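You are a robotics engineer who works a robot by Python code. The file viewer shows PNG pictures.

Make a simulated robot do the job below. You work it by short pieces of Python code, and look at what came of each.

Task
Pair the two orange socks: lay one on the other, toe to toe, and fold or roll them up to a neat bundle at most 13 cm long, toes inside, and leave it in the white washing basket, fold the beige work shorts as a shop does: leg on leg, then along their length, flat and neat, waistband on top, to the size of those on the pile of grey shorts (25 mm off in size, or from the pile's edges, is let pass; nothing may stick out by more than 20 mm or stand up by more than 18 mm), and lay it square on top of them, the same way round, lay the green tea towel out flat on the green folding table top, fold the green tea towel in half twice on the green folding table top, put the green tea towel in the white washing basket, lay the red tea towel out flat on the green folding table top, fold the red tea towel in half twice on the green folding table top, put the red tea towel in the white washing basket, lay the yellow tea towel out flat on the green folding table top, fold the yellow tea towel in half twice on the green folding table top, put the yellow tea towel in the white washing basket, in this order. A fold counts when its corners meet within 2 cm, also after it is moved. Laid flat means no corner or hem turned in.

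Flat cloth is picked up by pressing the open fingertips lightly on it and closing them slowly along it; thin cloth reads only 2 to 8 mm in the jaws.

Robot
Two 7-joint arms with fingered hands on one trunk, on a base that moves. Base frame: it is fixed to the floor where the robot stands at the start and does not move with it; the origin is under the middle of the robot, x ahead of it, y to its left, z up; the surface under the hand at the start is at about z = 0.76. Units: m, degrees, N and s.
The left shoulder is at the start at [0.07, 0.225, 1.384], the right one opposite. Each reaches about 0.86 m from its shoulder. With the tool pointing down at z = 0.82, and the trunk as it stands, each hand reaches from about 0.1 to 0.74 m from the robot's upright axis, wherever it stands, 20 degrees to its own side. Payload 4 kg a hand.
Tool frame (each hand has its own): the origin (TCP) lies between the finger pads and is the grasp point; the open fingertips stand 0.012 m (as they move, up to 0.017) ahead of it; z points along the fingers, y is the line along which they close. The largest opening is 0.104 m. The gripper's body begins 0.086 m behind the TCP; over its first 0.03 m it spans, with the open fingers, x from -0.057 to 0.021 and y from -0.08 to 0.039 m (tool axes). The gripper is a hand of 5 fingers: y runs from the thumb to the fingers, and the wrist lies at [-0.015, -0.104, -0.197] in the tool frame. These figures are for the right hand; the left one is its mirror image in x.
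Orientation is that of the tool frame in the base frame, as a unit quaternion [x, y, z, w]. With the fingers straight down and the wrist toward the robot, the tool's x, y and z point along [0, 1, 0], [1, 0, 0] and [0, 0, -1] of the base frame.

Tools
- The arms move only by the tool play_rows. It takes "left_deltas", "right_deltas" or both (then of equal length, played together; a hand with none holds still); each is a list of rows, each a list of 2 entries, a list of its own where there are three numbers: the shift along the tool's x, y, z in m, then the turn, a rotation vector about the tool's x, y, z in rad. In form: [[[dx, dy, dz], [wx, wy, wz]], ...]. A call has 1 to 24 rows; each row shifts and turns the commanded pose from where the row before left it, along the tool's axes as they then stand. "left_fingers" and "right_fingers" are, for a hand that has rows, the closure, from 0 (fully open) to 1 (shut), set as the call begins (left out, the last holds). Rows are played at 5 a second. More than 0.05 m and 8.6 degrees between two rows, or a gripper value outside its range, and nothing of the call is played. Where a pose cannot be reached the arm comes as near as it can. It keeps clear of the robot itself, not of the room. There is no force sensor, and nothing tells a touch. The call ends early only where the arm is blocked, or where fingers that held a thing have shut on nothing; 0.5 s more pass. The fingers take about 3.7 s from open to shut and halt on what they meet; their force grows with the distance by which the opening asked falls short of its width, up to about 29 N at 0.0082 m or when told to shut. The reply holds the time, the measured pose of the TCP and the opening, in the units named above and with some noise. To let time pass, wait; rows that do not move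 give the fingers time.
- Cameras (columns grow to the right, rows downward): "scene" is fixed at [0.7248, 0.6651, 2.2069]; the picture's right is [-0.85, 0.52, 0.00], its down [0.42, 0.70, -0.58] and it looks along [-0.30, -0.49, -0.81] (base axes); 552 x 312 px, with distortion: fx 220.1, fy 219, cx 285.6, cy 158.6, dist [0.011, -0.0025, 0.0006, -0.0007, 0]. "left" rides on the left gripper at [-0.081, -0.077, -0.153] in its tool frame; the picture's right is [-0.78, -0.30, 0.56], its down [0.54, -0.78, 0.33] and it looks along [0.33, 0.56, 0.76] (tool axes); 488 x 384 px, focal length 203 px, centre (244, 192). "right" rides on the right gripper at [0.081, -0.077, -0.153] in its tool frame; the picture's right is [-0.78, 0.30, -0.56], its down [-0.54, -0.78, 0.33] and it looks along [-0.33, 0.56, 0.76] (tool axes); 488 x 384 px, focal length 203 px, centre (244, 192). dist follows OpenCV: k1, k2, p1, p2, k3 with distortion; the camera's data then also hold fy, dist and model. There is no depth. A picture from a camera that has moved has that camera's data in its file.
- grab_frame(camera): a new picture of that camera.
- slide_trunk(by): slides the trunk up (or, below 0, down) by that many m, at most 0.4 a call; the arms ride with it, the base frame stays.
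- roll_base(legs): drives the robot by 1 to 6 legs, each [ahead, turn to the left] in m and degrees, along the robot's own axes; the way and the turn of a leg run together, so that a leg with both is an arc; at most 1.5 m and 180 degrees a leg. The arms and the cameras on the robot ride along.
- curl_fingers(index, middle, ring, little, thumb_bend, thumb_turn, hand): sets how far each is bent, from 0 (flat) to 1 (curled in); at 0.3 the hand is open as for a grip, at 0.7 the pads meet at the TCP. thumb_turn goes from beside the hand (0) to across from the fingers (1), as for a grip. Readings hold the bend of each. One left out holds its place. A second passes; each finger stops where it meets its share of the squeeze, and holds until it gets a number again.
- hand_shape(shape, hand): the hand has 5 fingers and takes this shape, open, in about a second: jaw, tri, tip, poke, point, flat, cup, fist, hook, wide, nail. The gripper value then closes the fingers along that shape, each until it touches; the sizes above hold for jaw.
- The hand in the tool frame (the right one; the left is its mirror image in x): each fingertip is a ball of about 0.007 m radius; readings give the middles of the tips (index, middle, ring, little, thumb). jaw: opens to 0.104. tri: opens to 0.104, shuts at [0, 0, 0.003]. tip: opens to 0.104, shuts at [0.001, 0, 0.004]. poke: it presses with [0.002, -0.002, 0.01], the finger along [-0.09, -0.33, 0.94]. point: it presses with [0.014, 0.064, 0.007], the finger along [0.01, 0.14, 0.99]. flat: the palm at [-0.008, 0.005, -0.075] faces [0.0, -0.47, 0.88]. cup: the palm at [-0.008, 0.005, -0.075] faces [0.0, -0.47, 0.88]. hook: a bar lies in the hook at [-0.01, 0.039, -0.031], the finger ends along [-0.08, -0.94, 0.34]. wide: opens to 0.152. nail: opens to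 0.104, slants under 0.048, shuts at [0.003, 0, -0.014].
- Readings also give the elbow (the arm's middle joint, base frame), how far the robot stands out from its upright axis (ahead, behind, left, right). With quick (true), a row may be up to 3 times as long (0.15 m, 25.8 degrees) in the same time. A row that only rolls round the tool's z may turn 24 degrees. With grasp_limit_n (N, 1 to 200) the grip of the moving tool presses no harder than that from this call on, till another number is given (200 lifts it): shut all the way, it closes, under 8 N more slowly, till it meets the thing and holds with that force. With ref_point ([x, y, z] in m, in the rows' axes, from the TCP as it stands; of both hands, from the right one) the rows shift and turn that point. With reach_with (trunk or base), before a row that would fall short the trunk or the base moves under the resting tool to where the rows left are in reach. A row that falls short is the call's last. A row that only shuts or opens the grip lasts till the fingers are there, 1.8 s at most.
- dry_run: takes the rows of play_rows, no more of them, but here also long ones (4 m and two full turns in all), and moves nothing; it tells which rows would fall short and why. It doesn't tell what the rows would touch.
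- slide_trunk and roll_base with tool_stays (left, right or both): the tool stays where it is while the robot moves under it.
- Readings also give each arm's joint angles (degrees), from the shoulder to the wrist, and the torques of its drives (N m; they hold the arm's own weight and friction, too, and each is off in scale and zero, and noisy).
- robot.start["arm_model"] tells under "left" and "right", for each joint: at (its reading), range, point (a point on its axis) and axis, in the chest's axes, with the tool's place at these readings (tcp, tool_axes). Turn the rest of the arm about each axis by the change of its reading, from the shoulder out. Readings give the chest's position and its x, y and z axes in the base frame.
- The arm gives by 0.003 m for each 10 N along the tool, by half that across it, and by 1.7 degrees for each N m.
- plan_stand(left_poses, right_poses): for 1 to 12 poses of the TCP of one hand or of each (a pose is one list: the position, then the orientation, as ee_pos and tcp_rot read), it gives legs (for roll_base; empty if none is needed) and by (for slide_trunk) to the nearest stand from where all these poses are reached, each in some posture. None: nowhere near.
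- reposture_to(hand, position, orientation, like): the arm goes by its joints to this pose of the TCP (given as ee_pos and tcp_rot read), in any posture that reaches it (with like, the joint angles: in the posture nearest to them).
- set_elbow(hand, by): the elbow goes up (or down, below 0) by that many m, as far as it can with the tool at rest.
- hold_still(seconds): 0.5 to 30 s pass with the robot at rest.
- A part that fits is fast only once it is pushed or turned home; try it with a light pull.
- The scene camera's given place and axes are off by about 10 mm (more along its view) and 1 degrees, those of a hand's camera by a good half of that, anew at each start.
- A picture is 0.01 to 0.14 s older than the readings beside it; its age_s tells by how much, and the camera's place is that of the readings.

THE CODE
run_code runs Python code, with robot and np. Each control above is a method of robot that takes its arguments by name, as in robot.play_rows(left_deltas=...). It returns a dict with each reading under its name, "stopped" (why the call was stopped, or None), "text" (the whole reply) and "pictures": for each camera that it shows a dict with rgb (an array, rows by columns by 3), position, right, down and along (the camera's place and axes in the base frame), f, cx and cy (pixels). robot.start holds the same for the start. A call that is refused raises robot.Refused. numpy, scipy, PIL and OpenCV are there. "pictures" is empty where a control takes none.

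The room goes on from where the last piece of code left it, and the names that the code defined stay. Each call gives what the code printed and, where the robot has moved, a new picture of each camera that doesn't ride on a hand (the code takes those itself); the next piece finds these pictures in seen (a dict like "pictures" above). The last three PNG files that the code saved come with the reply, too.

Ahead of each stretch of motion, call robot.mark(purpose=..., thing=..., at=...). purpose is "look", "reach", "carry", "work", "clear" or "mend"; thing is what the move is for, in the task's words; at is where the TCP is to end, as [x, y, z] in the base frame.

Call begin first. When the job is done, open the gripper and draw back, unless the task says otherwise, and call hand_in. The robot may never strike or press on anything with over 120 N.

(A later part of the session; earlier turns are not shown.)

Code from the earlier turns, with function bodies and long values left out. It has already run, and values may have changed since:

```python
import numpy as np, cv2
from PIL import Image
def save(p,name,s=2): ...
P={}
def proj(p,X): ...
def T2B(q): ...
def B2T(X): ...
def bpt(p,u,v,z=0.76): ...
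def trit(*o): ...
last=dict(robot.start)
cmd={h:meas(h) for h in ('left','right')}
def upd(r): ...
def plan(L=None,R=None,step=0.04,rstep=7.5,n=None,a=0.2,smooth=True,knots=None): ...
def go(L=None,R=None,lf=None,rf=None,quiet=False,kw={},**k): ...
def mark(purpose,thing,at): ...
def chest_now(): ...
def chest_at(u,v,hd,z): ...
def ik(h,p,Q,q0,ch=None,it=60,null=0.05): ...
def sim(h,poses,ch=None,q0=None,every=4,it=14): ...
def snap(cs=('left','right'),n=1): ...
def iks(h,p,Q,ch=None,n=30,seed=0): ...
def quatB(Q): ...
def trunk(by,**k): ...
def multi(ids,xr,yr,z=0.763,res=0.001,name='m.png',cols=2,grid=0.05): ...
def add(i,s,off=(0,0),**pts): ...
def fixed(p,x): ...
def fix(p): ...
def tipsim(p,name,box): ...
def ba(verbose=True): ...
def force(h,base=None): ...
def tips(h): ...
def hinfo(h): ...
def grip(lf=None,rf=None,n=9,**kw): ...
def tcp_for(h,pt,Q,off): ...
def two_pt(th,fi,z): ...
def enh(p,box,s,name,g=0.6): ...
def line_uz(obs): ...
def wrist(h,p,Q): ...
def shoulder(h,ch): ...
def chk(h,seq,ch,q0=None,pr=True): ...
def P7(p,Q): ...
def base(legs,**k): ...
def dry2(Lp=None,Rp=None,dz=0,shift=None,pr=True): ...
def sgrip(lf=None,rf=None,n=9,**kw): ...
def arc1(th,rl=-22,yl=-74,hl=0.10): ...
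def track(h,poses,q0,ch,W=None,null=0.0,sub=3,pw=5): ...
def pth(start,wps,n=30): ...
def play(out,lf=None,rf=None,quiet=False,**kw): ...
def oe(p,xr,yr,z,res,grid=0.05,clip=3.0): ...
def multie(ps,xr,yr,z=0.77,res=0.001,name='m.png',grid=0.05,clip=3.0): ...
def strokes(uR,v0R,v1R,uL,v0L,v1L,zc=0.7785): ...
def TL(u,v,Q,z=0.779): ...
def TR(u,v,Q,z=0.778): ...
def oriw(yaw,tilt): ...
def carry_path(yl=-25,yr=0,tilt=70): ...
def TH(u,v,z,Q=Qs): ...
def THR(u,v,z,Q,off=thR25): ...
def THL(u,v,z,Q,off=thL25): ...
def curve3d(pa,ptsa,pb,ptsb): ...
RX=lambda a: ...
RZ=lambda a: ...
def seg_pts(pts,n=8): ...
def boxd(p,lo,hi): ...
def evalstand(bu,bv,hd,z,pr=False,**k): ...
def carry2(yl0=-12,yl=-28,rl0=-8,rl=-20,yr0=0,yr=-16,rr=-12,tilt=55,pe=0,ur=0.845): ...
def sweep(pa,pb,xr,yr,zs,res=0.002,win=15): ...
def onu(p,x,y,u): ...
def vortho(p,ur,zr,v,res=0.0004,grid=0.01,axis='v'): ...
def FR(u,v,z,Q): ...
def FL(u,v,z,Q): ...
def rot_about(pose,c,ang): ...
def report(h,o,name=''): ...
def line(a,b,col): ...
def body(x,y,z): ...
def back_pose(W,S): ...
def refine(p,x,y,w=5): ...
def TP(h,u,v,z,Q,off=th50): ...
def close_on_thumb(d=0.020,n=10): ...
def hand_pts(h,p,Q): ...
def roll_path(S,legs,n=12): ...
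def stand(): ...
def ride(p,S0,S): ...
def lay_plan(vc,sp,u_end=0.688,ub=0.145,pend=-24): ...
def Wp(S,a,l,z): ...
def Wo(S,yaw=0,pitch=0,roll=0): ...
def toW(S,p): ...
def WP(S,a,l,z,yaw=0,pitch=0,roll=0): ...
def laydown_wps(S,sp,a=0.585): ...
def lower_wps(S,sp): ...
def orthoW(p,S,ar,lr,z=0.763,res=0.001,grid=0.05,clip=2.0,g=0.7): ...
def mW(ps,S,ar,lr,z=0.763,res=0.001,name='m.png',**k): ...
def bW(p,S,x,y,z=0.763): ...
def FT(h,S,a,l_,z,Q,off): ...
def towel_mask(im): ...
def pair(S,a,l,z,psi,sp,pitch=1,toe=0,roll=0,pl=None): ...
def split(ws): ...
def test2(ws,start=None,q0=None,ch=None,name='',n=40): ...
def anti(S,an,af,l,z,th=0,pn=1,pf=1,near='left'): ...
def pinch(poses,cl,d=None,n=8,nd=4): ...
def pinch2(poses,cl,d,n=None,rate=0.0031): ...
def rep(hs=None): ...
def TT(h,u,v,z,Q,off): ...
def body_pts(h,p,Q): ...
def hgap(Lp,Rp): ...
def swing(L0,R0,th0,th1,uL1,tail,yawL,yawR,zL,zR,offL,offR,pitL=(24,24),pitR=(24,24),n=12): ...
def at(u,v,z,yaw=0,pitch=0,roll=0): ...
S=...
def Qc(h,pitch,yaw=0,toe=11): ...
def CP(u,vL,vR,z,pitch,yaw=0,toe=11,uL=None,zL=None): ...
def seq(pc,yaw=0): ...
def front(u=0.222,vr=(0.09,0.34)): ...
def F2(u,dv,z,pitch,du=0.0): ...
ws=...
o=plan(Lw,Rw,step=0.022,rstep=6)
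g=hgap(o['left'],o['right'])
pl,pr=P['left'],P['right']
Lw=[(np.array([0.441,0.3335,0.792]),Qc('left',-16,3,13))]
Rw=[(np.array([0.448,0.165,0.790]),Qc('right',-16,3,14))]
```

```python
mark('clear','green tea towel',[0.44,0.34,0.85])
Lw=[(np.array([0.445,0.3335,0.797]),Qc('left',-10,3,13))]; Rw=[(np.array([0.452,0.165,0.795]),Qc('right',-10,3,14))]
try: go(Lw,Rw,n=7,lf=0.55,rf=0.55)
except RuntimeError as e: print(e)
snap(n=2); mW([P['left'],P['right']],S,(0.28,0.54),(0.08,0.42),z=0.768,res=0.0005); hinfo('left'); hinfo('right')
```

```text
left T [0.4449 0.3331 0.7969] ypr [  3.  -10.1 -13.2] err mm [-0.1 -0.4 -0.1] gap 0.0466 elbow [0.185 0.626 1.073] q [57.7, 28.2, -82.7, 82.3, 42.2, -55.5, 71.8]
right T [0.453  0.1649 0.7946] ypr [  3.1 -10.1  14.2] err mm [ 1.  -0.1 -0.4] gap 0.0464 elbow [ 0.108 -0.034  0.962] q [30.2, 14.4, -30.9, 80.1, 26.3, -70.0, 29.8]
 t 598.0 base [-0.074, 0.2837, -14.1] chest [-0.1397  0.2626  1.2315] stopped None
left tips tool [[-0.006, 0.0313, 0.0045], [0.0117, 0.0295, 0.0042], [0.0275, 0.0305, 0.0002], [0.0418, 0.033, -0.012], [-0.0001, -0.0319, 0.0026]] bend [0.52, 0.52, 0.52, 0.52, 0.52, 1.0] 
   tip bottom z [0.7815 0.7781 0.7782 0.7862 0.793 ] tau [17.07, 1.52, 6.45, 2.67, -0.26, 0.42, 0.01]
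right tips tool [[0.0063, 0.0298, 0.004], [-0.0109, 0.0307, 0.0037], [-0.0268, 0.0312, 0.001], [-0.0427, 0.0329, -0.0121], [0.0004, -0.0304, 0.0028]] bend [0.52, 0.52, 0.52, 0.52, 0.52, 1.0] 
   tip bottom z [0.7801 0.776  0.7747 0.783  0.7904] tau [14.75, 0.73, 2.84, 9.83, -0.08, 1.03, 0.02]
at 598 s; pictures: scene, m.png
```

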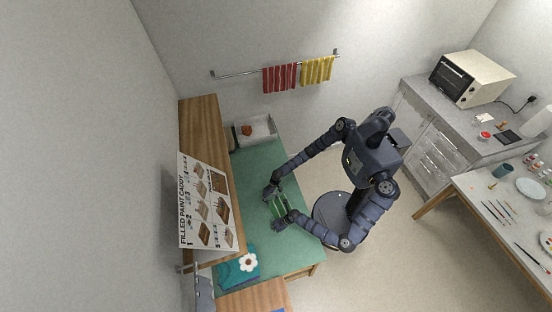

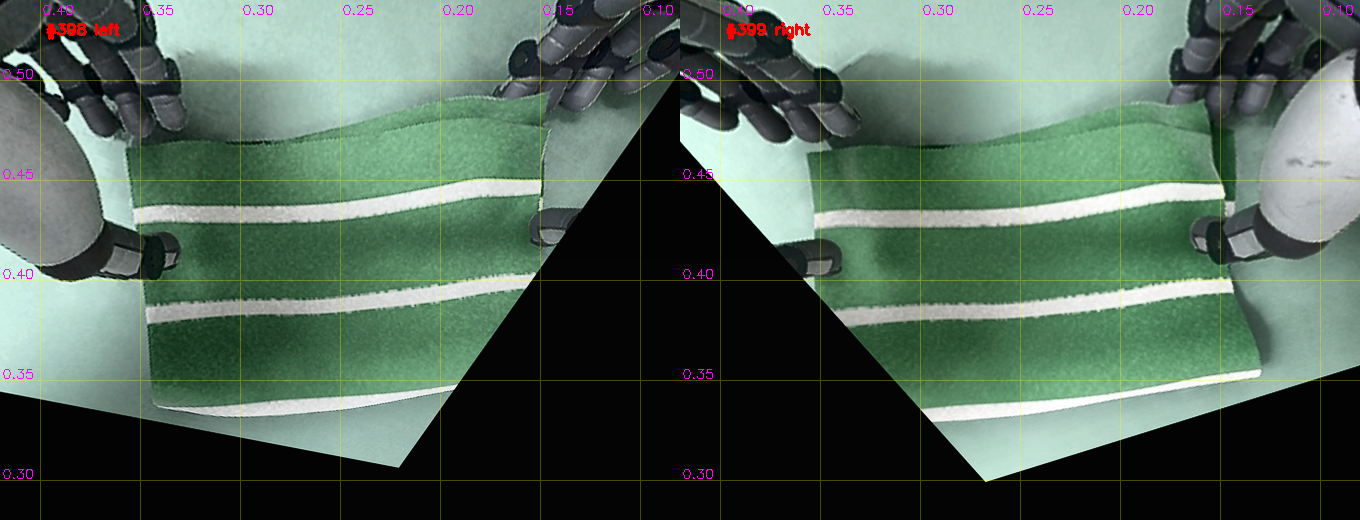

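```python
Lw=[(np.array([0.455,0.336,0.803]),Qc('left',-8,3,13)),(np.array([0.455,0.345,0.85]),Qc('left',-4,3,13))]
Rw=[(np.array([0.472,0.163,0.798]),Qc('right',-8,3,14)),(np.array([0.475,0.150,0.85]),Qc('right',-4,3,14))]
go(Lw,Rw,n=7,knots=[0,0.45,1])
snap(n=3); mW([P['left'],P['right']],S,(0.28,0.54),(0.08,0.42),z=0.768,res=0.0005); save(P['left'],'l.png',2); save(P['right'],'r.png',2)
```

```text
left T [0.4553 0.3445 0.8498] ypr [  3.   -4.1 -13.1] err mm [ 0.3 -0.5 -0.2] gap 0.0466 elbow [0.183 0.649 1.093] q [60.8, 32.6, -81.6, 90.8, 38.4, -58.4, 75.1]
right T [0.4764 0.15   0.8499] ypr [ 3.1 -4.2 13.8] err mm [ 1.4  0.  -0.1] gap 0.0464 elbow [ 0.117 -0.047  0.972] q [32.6, 16.6, -29.0, 85.6, 26.4, -71.9, 29.5]
 t 599.9 base [-0.074, 0.2837, -14.1] chest [-0.1395  0.2625  1.2311] stopped None
at 600 s; pictures: scene, m.png, l.png, r.png
```

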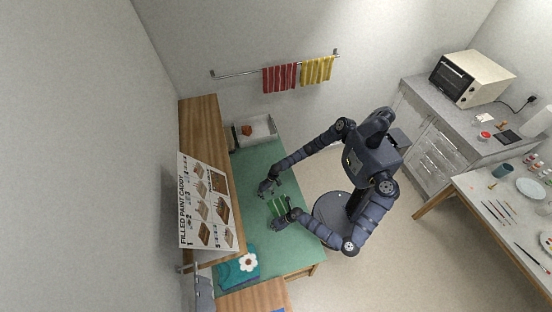

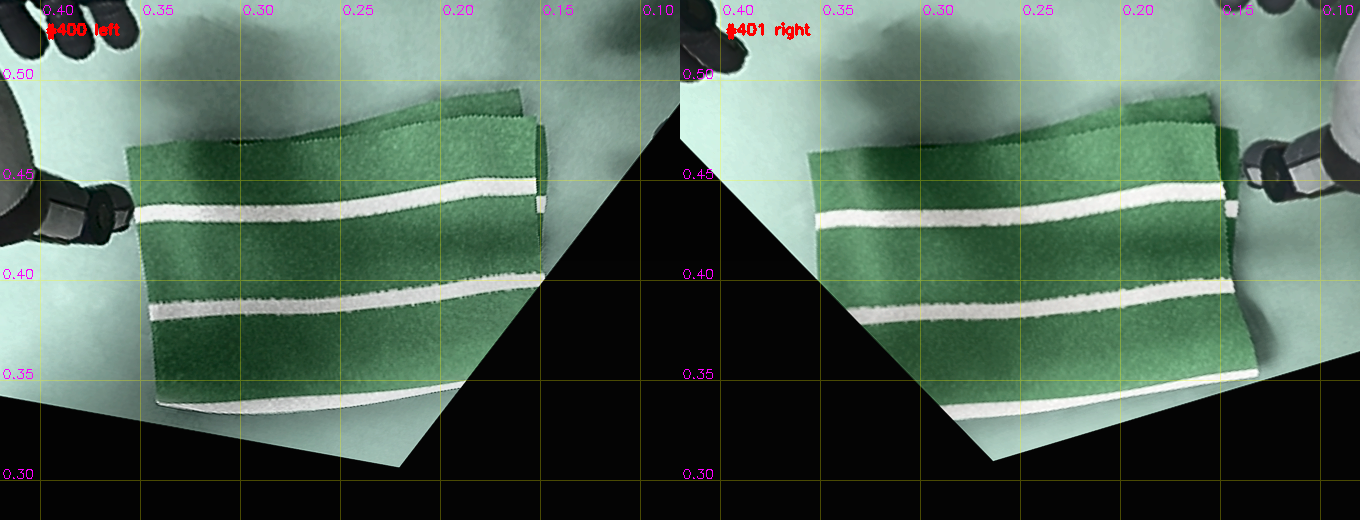

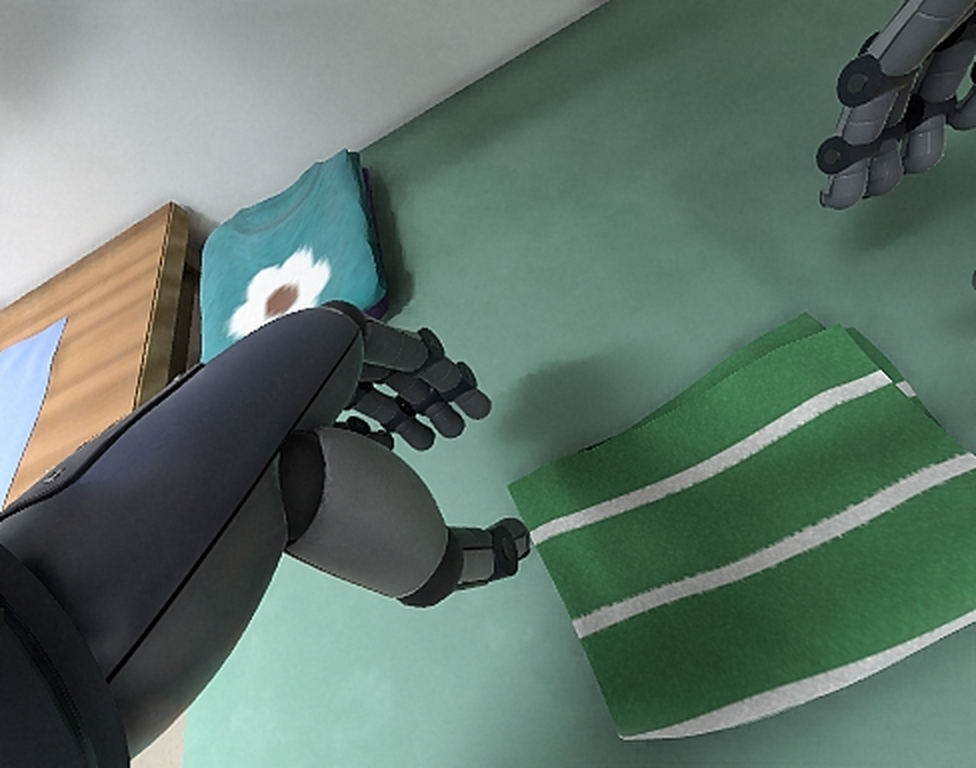

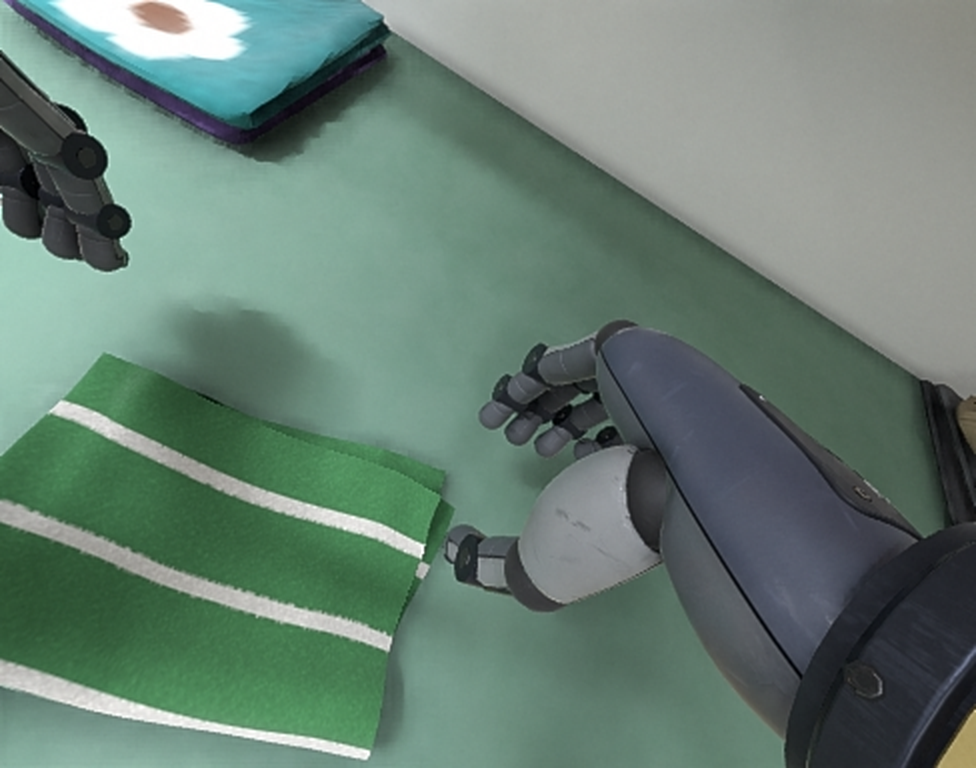

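```python
snap(n=6); pl,pr=P['left'],P['right']
def crop(p,x0,y0,w,h,s=8):
    im=cv2.resize(p['rgb'][y0:y0+h,x0:x0+w],None,fx=s,fy=s,interpolation=cv2.INTER_CUBIC)
    im=((im/255.)**0.7*255).astype(np.uint8); lab=cv2.cvtColor(im,cv2.COLOR_RGB2LAB); lab[...,0]=cv2.createCLAHE(3.0,(2,2)).apply(lab[...,0]); im=cv2.cvtColor(lab,cv2.COLOR_LAB2RGB)
    for x in range(int(np.ceil(x0/10))*10,x0+w,10): cv2.line(im,((x-x0)*s,0),((x-x0)*s,8),(255,0,255),1); cv2.putText(im,str(x),((x-x0)*s+2,20),0,0.4,(255,0,255),1)
    for y in range(int(np.ceil(y0/10))*10,y0+h,10): cv2.line(im,(0,(y-y0)*s),(8,(y-y0)*s),(255,0,255),1); cv2.putText(im,str(y),(10,(y-y0)*s+4),0,0.4,(255,0,255),1)
    return im
Image.fromarray(np.hstack([crop(pl,390,145,80,80),crop(pr,170,222,80,80)])).save('m.png')
for nm,a,b in (('L3',(807,313),(445,470)),('L4',(843,325),(441,494)),('L2',(853,327),(453,508)),('crease far',(509,487),(105,353))):
    print(nm,trit((pl,a[0]/2,a[1]/2),(pr,b[0]/2,b[1]/2)))
```

```text
L3 (array([0.497 , 0.1569, 0.7611]), [0.0006, 0.0006])
L4 (array([0.4784, 0.1543, 0.7734]), [0.0003, 0.0003])
L2 (array([0.4795, 0.1409, 0.7564]), [0.0016, 0.0016])
crease far (array([0.4644, 0.3562, 0.7679]), [0.0009, 0.0009])
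at 600 s; pictures: m.png
```

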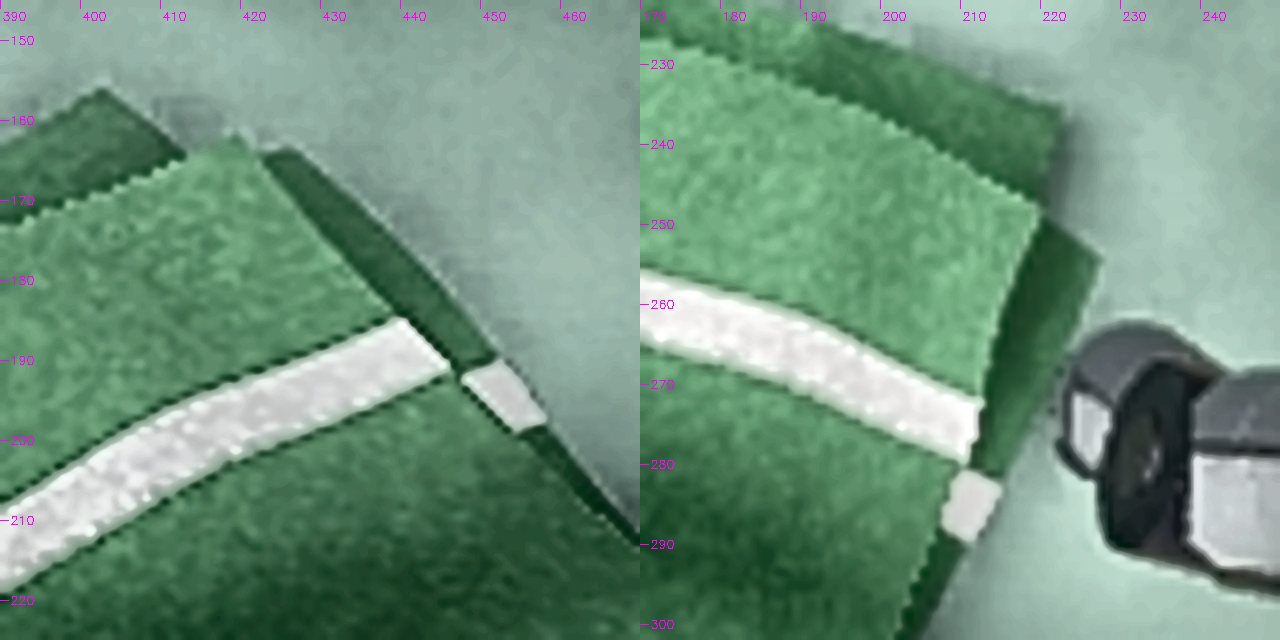

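```python
mark('mend','green tea towel',[0.47,0.155,0.771])
Qm=Qc('right',0,19,-5)
ix=np.array([0.006,0.021,0.0045]); thm=np.array([0,-0.022,0.003])
pm=TT('right',0.4895,0.168,0.7585,Qm,ix); print(pm[0], 'thumb',pm[0]+Qm@thm)
Rw=[(pm[0]+[0,0,0.045],Qm),(pm[0]+[0,0,0.022],Qm)]
Lw=[(np.array([0.40,0.37,0.86]),Qc('left',5,0,13))]
o=plan(Lw,Rw,n=7); g=hgap(o['left'],o['right']); print(g)
if g>0.025 and dry2(o['left'],o['right']):
    play(o,rf=0.72); tb={h:np.array(last[h+'_joint torques']) for h in cmd}; rep()
    snap(n=3); mW([P['left'],P['right']],S,(0.40,0.54),(0.10,0.26),z=0.768,res=0.00025,grid=0.02)
```

```text
[0.4715 0.1559 0.7705] thumb [0.4507 0.1485 0.7675]
0.06519737111773172
   every row is in reach
left T [0.4002 0.3697 0.8595] ypr [  0.2   5.1 -13.1] err mm [ 0.2 -0.3 -0.5] gap 0.0466 elbow [0.138 0.701 1.088] q [55.0, 43.6, -82.4, 109.3, 21.5, -58.0, 83.8]
right T [0.4719 0.156  0.7917] ypr [19.3  0.  -5.1] err mm [ 0.4  0.1 -0.8] gap 0.0288 elbow [ 0.113 -0.047  0.969] q [32.1, 17.0, -40.5, 81.6, 17.3, -62.7, 17.1]
 t 601.8 base [-0.0739, 0.2837, -14.1] chest [-0.1397  0.2626  1.231 ] stopped None
left F [0. 0. 0.] dz mm -0.5 [[0.4316, 0.3629, 0.8593], [0.4301, 0.3802, 0.8554], [0.3686, 0.3689, 0.8542]]
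right F [0. 0. 0.] dz mm -0.8 [[0.4913, 0.1684, 0.7873], [0.4944, 0.1529, 0.7884], [0.4504, 0.1482, 0.7887]]
at 602 s; pictures: scene, m.png
```

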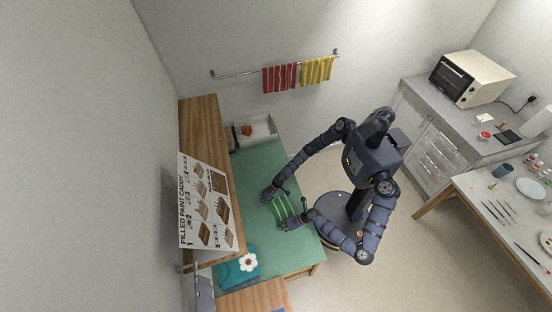

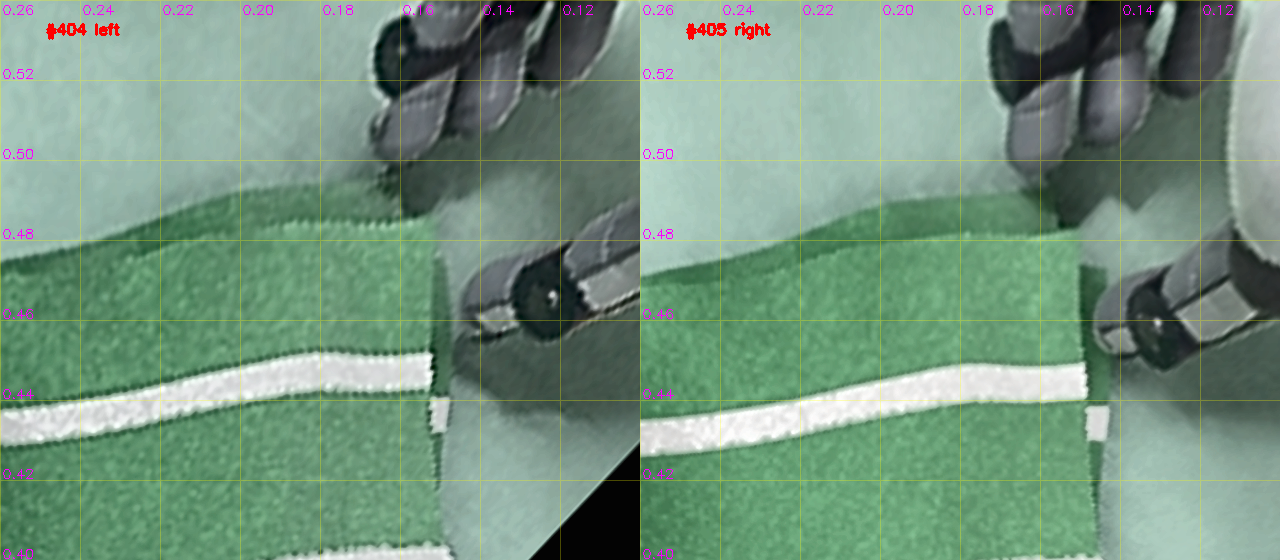

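```python
pp=(np.array([0.4685,0.160,0.7698]),Qm)
go(R=[pp],n=4); rep(['right'])
snap(n=2); A0=[P['left'],P['right']]
f=force('right',tb['right'])[2]
if -12<f<-2.5:
    r=upd(robot.curl_fingers(index=0.70,hand='right')); rep(['right']); hinfo('right')
    snap(n=2)
a=np.hstack([orthoW(p,S,(0.42,0.53),(0.10,0.26),0.766,0.00025,grid=0.02) for p in A0]); b=np.hstack([orthoW(p,S,(0.42,0.53),(0.10,0.26),0.766,0.00025,grid=0.02) for p in (P['left'],P['right'])])
Image.fromarray(np.vstack([a,b])).save('m.png')
```

```text
right T [0.4697 0.1598 0.7725] ypr [19.2  0.1 -5. ] err mm [ 1.2 -0.2  2.7] gap 0.0292 elbow [ 0.109 -0.04   0.964] q [31.1, 16.0, -41.1, 79.0, 15.8, -59.9, 17.4]
 t 603.0 base [-0.074, 0.2837, -14.1] chest [-0.1404  0.2627  1.2311] stopped None
right F [  5.8   2.4 -10. ] dz mm 2.7 [[0.4891, 0.1722, 0.7682], [0.4922, 0.1566, 0.7692], [0.4495, 0.1515, 0.7696]]
right F [ 2.1  1.2 -8.5] dz mm 3.0 [[0.4785, 0.1687, 0.7666], [0.4929, 0.157, 0.7696], [0.4478, 0.1511, 0.7693]]
right tips tool [[0.006, 0.0104, 0.0057], [-0.01, 0.0202, 0.0042], [-0.0271, 0.0219, -0.0005], [-0.0431, 0.0246, -0.0121], [-0.0008, -0.0243, 0.0035]] bend [0.67, 0.59, 0.59, 0.59, 0.58, 1.0] 
   tip bottom z [0.7596 0.7626 0.7688 0.7818 0.7623] tau [11.21, 0.67, 2.14, 6.65, 0.04, 0.26, 0.04]
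at 604 s; pictures: scene, m.png
```

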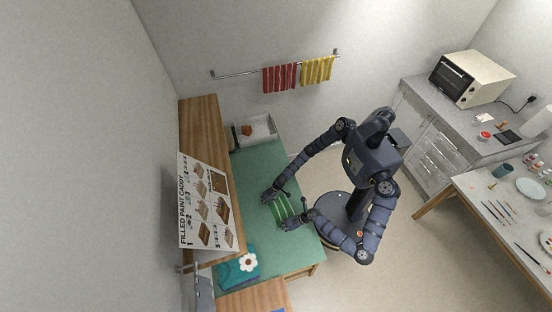

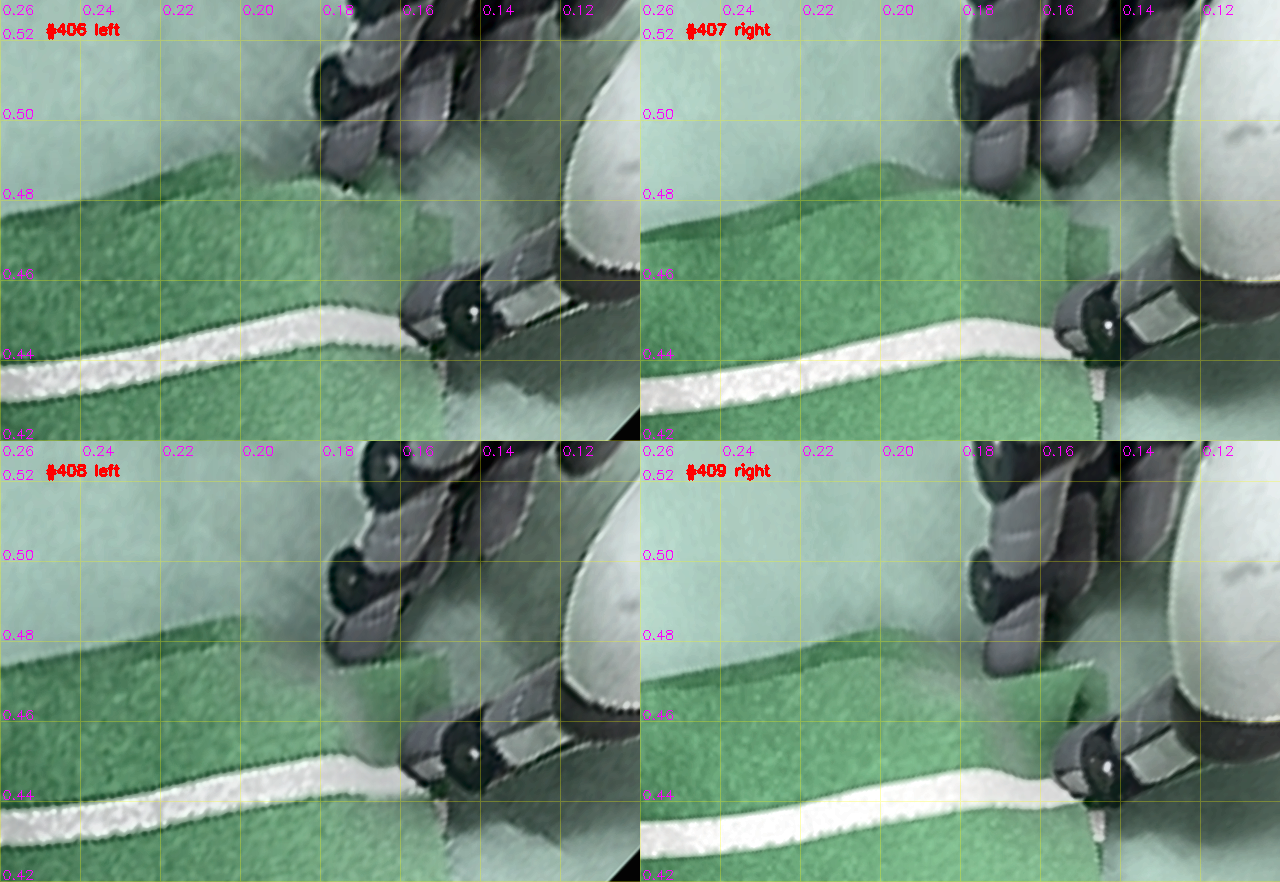

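```python
mark('clear','green tea towel',[0.47,0.15,0.83])
go(R=[(pp[0]+[0,0,0.02],Qm),(pp[0]+[0.005,-0.02,0.06],Qc('right',0,19,3))],n=6)
snap(n=5); pl,pr=P['left'],P['right']
mW([pl,pr],S,(0.40,0.54),(0.10,0.26),z=0.766,res=0.00025,grid=0.02)
def cropat(p,X,w=80,s=8):
    x,y=proj(p,T2B(X)); return crop(p,int(np.clip(x-w/2,0,488-w)),int(np.clip(y-w/2,0,384-w)),w,w,s)
Image.fromarray(np.hstack([cropat(p,[0.475,0.155,0.768]) for p in (pl,pr)])).save('c.png')
```

```text
right T [0.4743 0.1396 0.8295] ypr [19.2 -0.1  2.8] err mm [ 0.8 -0.4 -0.3] gap 0.0156 elbow [ 0.117 -0.07   0.98 ] q [33.7, 21.2, -36.2, 84.8, 29.8, -65.0, 14.4]
 t 605.5 base [-0.074, 0.2837, -14.1] chest [-0.1397  0.2626  1.2306] stopped None
at 606 s; pictures: scene, m.png, c.png
```

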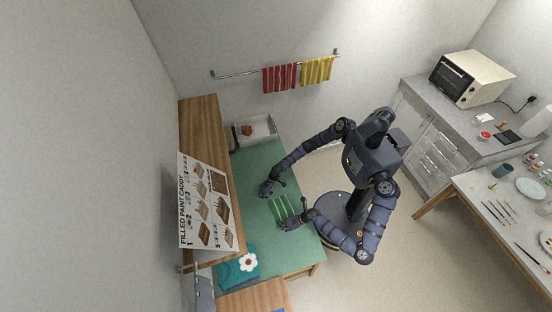

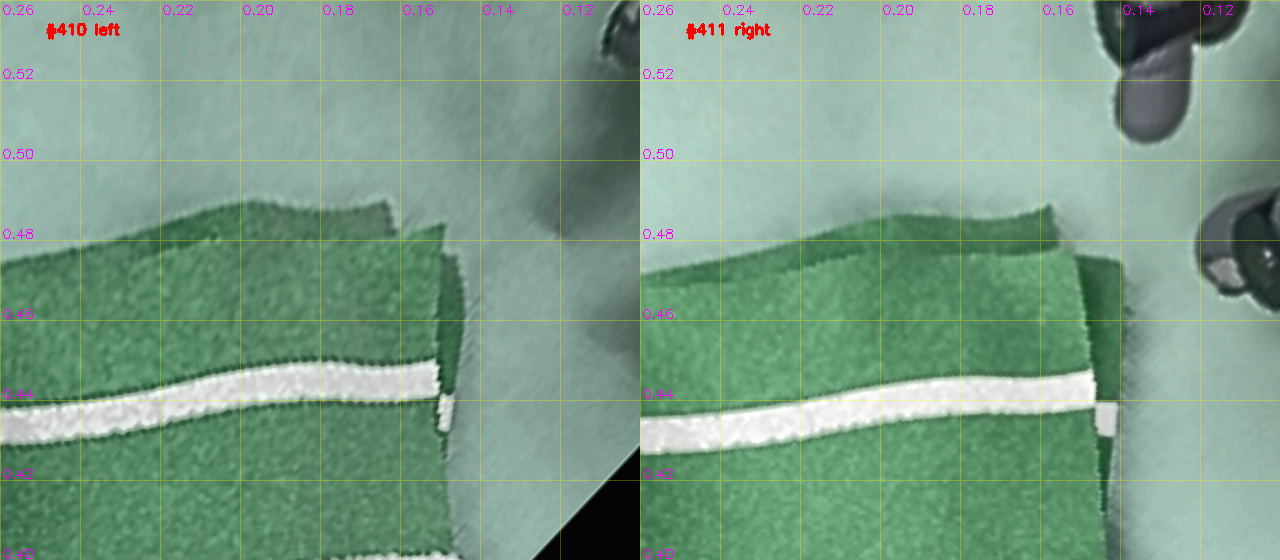

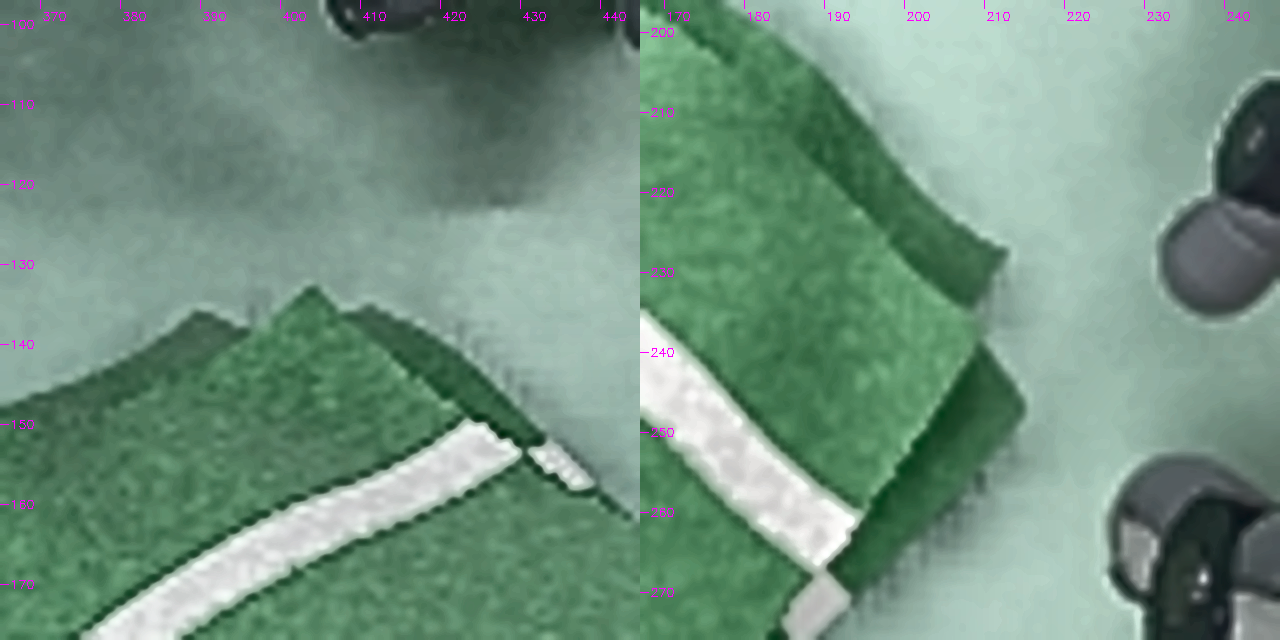

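```python
mark('mend','green tea towel',[0.457,0.15,0.771])
th_a=np.array([0,-0.0305,0.003]); ix_a=np.array([0.006,0.030,0.0043])
Tp=np.array([0.430,0.1455])
Qa=Qc('right',0.7,20.5,-8)
pa=TT('right',Tp[0],Tp[1],0.7600,Qa,th_a); print(pa[0],'index',pa[0]+Qa@ix_a)
play(plan(R=[(pa[0]+[0,0,0.035],Qa),(pa[0]+[0,0,0.018],Qa)],n=6),rf=0.55); tb['right']=np.array(last['right_joint torques']); rep(['right'])
t=tips('right'); d=np.r_[Tp-t[4,:2],0]; print('corr',d, 'index would be',t[0]+d)
```

```text
[0.4584 0.1566 0.7703] index [0.4847 0.1721 0.7656]
right T [0.4595 0.1565 0.7879] ypr [20.4  0.6 -7.7] err mm [ 1.1 -0.  -0.4] gap 0.0452 elbow [ 0.105 -0.053  0.965] q [30.6, 18.2, -42.6, 84.8, 14.3, -63.1, 18.6]
 t 607.1 base [-0.074, 0.2837, -14.1] chest [-0.1397  0.2626  1.2306] stopped None
right F [0. 0. 0.] dz mm -0.4 [[0.4858, 0.1719, 0.7839], [0.4922, 0.157, 0.7859], [0.4312, 0.1458, 0.7837]]
corr [-0.0012 -0.0003  0.    ] index would be [0.4846 0.1716 0.7839]
at 607 s; pictures: scene
```

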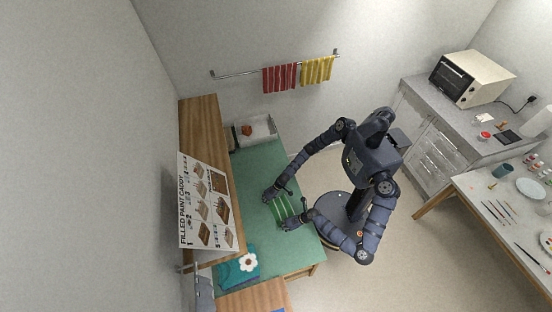

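```python
pa=(pa[0]+[-0.002,0,0.0003],Qa)
go(R=[pa],n=4); rep(['right']); hinfo('right')
def top2(ar=(0.41,0.53),lr=(0.10,0.26),z=0.766,n=3,res=0.00025):
    snap(n=n); mW([P['left'],P['right']],S,ar,lr,z=z,res=res,grid=0.02)
top2()
```

```text
right T [0.457  0.1568 0.7721] ypr [20.4  0.6 -7.7] err mm [0.6 0.3 1.5] gap 0.0456 elbow [ 0.1   -0.05   0.961] q [29.6, 17.8, -42.9, 82.9, 13.4, -60.7, 18.8]
 t 608.4 base [-0.074, 0.2837, -14.1] chest [-0.1402  0.2627  1.2306] stopped None
right F [ 1.3  0.5 -3.2] dz mm 1.5 [[0.4834, 0.1722, 0.7681], [0.4897, 0.1573, 0.7701], [0.4275, 0.1449, 0.7692]]
right tips tool [[0.0057, 0.03, 0.0036], [-0.0106, 0.0308, 0.0038], [-0.0274, 0.0306, 0.0004], [-0.043, 0.0327, -0.0128], [-0.0005, -0.0319, 0.0027]] bend [0.52, 0.52, 0.52, 0.52, 0.52, 1.0] 
   tip bottom z [0.7611 0.7631 0.7687 0.7838 0.7622] tau [13.04, 0.52, 2.81, 7.34, -0.23, 0.58, 0.02]
at 608 s; pictures: scene, m.png
```

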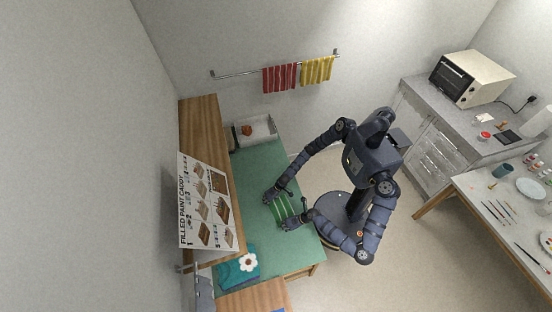

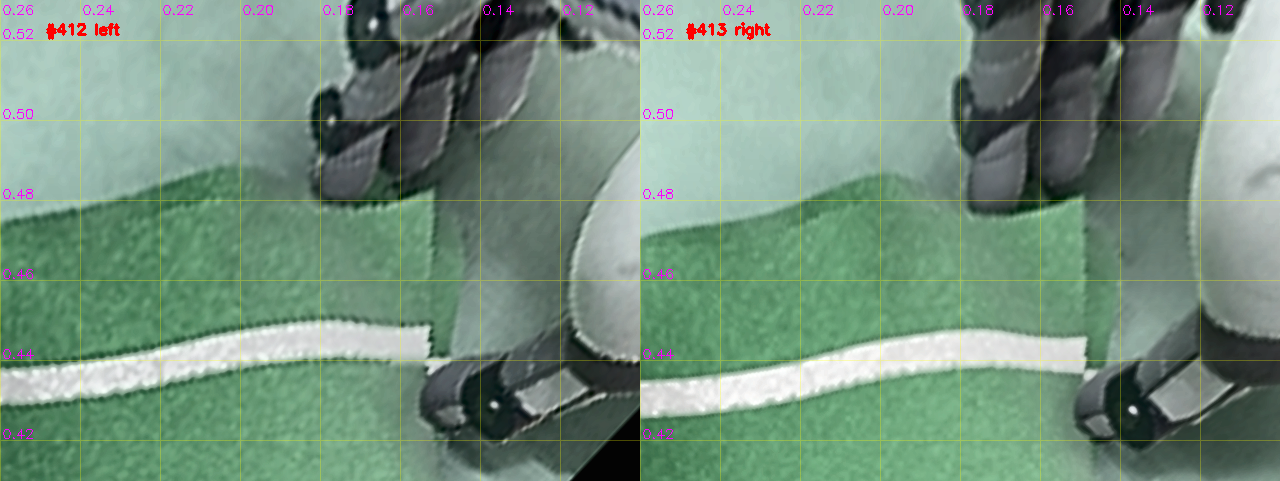

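```python
T0=pa[0]+Qa@th_a+[0,0,-0.001]
o=[]
for i in range(1,8):
    s=min(1,i/6); Q=Qc('right',0.7,20.5-18*s,-8); off=th_a+[0,0.006*min(1,i/3),0]
    o.append((tcp_for('right',T0,Q,off),Q))
try: play({'right':o},rf=0.66)
except RuntimeError as e: print(e)
rep(['right']); snap(n=2); A0=[P['left'],P['right']]
mark('clear','green tea towel',[0.465,0.13,0.83])
p,Q=cmd['right']; go(R=[(p+[0,0,0.02],Q),(p+[0.01,-0.02,0.06],Qc('right',0,8,3))],n=6)
snap(n=5); pl,pr=P['left'],P['right']
a=np.hstack([orthoW(p,S,(0.41,0.52),(0.10,0.26),0.766,0.00025,grid=0.02) for p in A0]); b=np.hstack([orthoW(p,S,(0.41,0.52),(0.10,0.26),0.766,0.00025,grid=0.02) for p in (pl,pr)])
Image.fromarray(np.vstack([a,b])).save('m.png')
Image.fromarray(np.hstack([cropat(p,[0.475,0.15,0.768]) for p in (pl,pr)])).save('c.png')
```

```text
right T [0.4534 0.1472 0.7709] ypr [ 2.5  0.7 -8.1] err mm [1.  0.3 1.3] gap 0.0166 elbow [ 0.093 -0.023  0.949] q [27.1, 12.8, -39.8, 83.0, -1.3, -69.6, 35.0]
 t 610.3 base [-0.074, 0.2837, -14.1] chest [-0.1401  0.2628  1.2306] stopped None
right F [-4.  -0.9 -0.5] dz mm 1.3 [[0.4662, 0.1515, 0.7673], [0.4674, 0.1363, 0.7686], [0.4395, 0.1462, 0.7685]]
right T [0.4631 0.1266 0.8298] ypr [ 7.8 -0.   3.1] err mm [ 0.7 -0.4  0.2] gap 0.0356 elbow [ 0.097 -0.06   0.962] q [28.7, 19.1, -31.6, 90.0, 18.8, -69.9, 24.7]
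 t 612.1 base [-0.074, 0.2837, -14.1] chest [-0.1397  0.2626  1.2306] stopped None
at 612 s; pictures: scene, m.png, c.png
```

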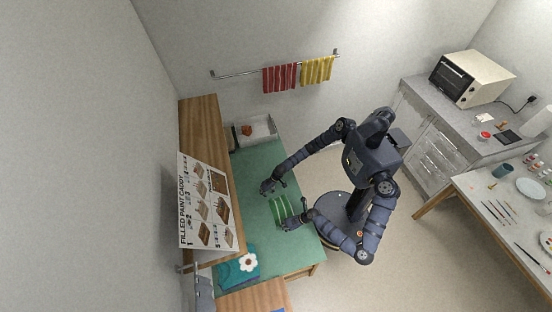

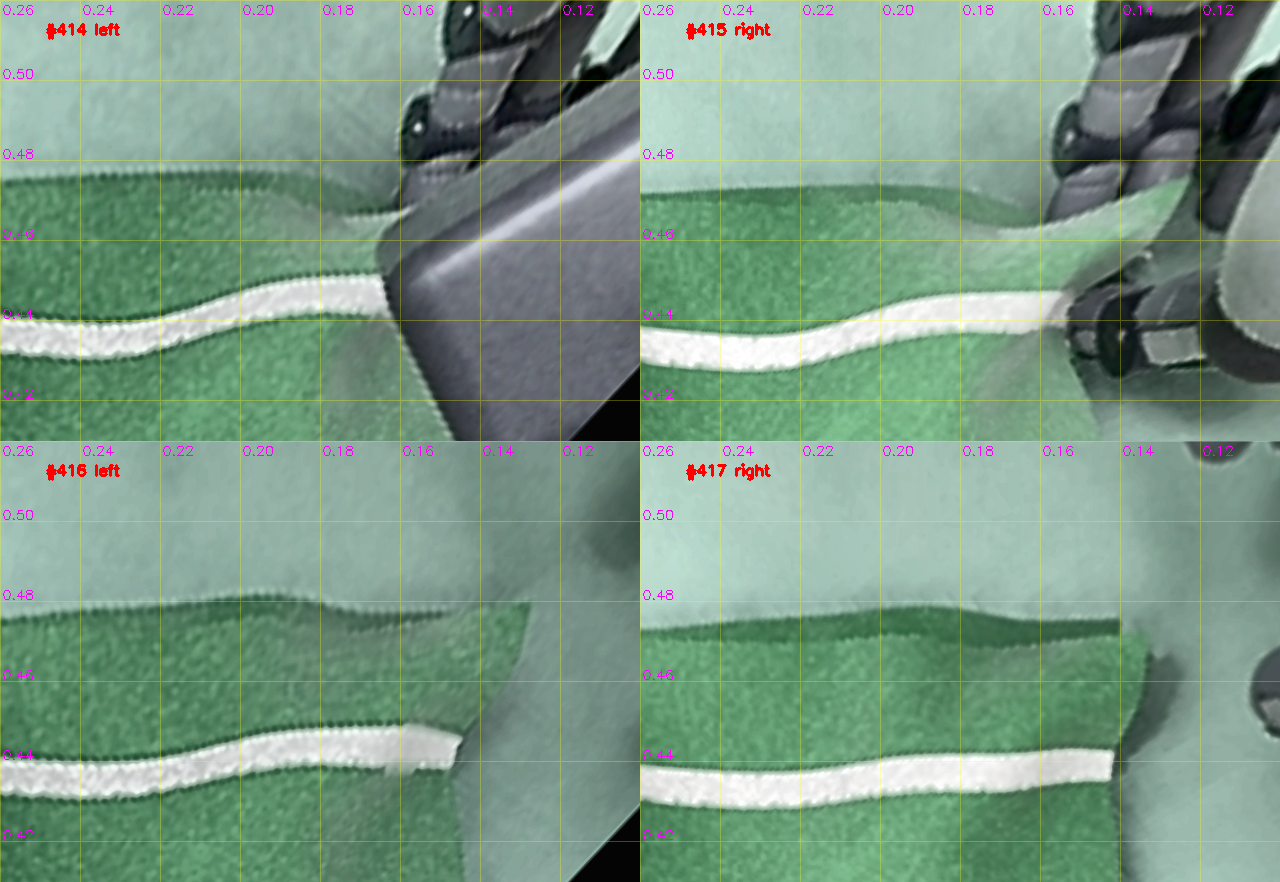

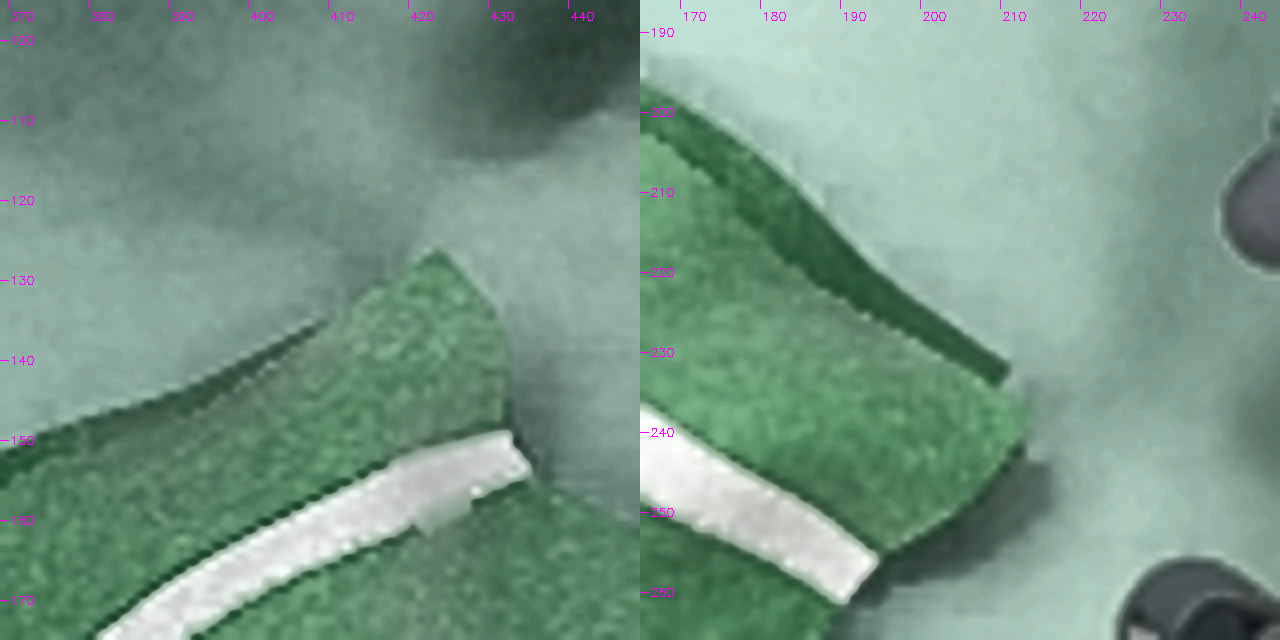

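```python
print('L4',trit((pl,424,127),(pr,213.5,237)))
print('stripe end',trit((pl,434,151.5),(pr,193,258.5)))
print('L3',bpt(pr,211,232,0.765),'L2?',bpt(pr,213,243,0.762))
mW([pl,pr],S,(0.30,0.52),(0.10,0.40),z=0.768,res=0.00045,grid=0.05)
save(pl,'l.png',2); save(pr,'r.png',2)
```

```text
L4 (array([0.468 , 0.1387, 0.7795]), [0.0016, 0.0016])
stripe end (array([0.4425, 0.1417, 0.7611]), [0.0021, 0.0021])
L3 [0.4755 0.1402 0.765 ] L2? [0.4673 0.1305 0.762 ]
at 612 s; pictures: m.png, l.png, r.png
```

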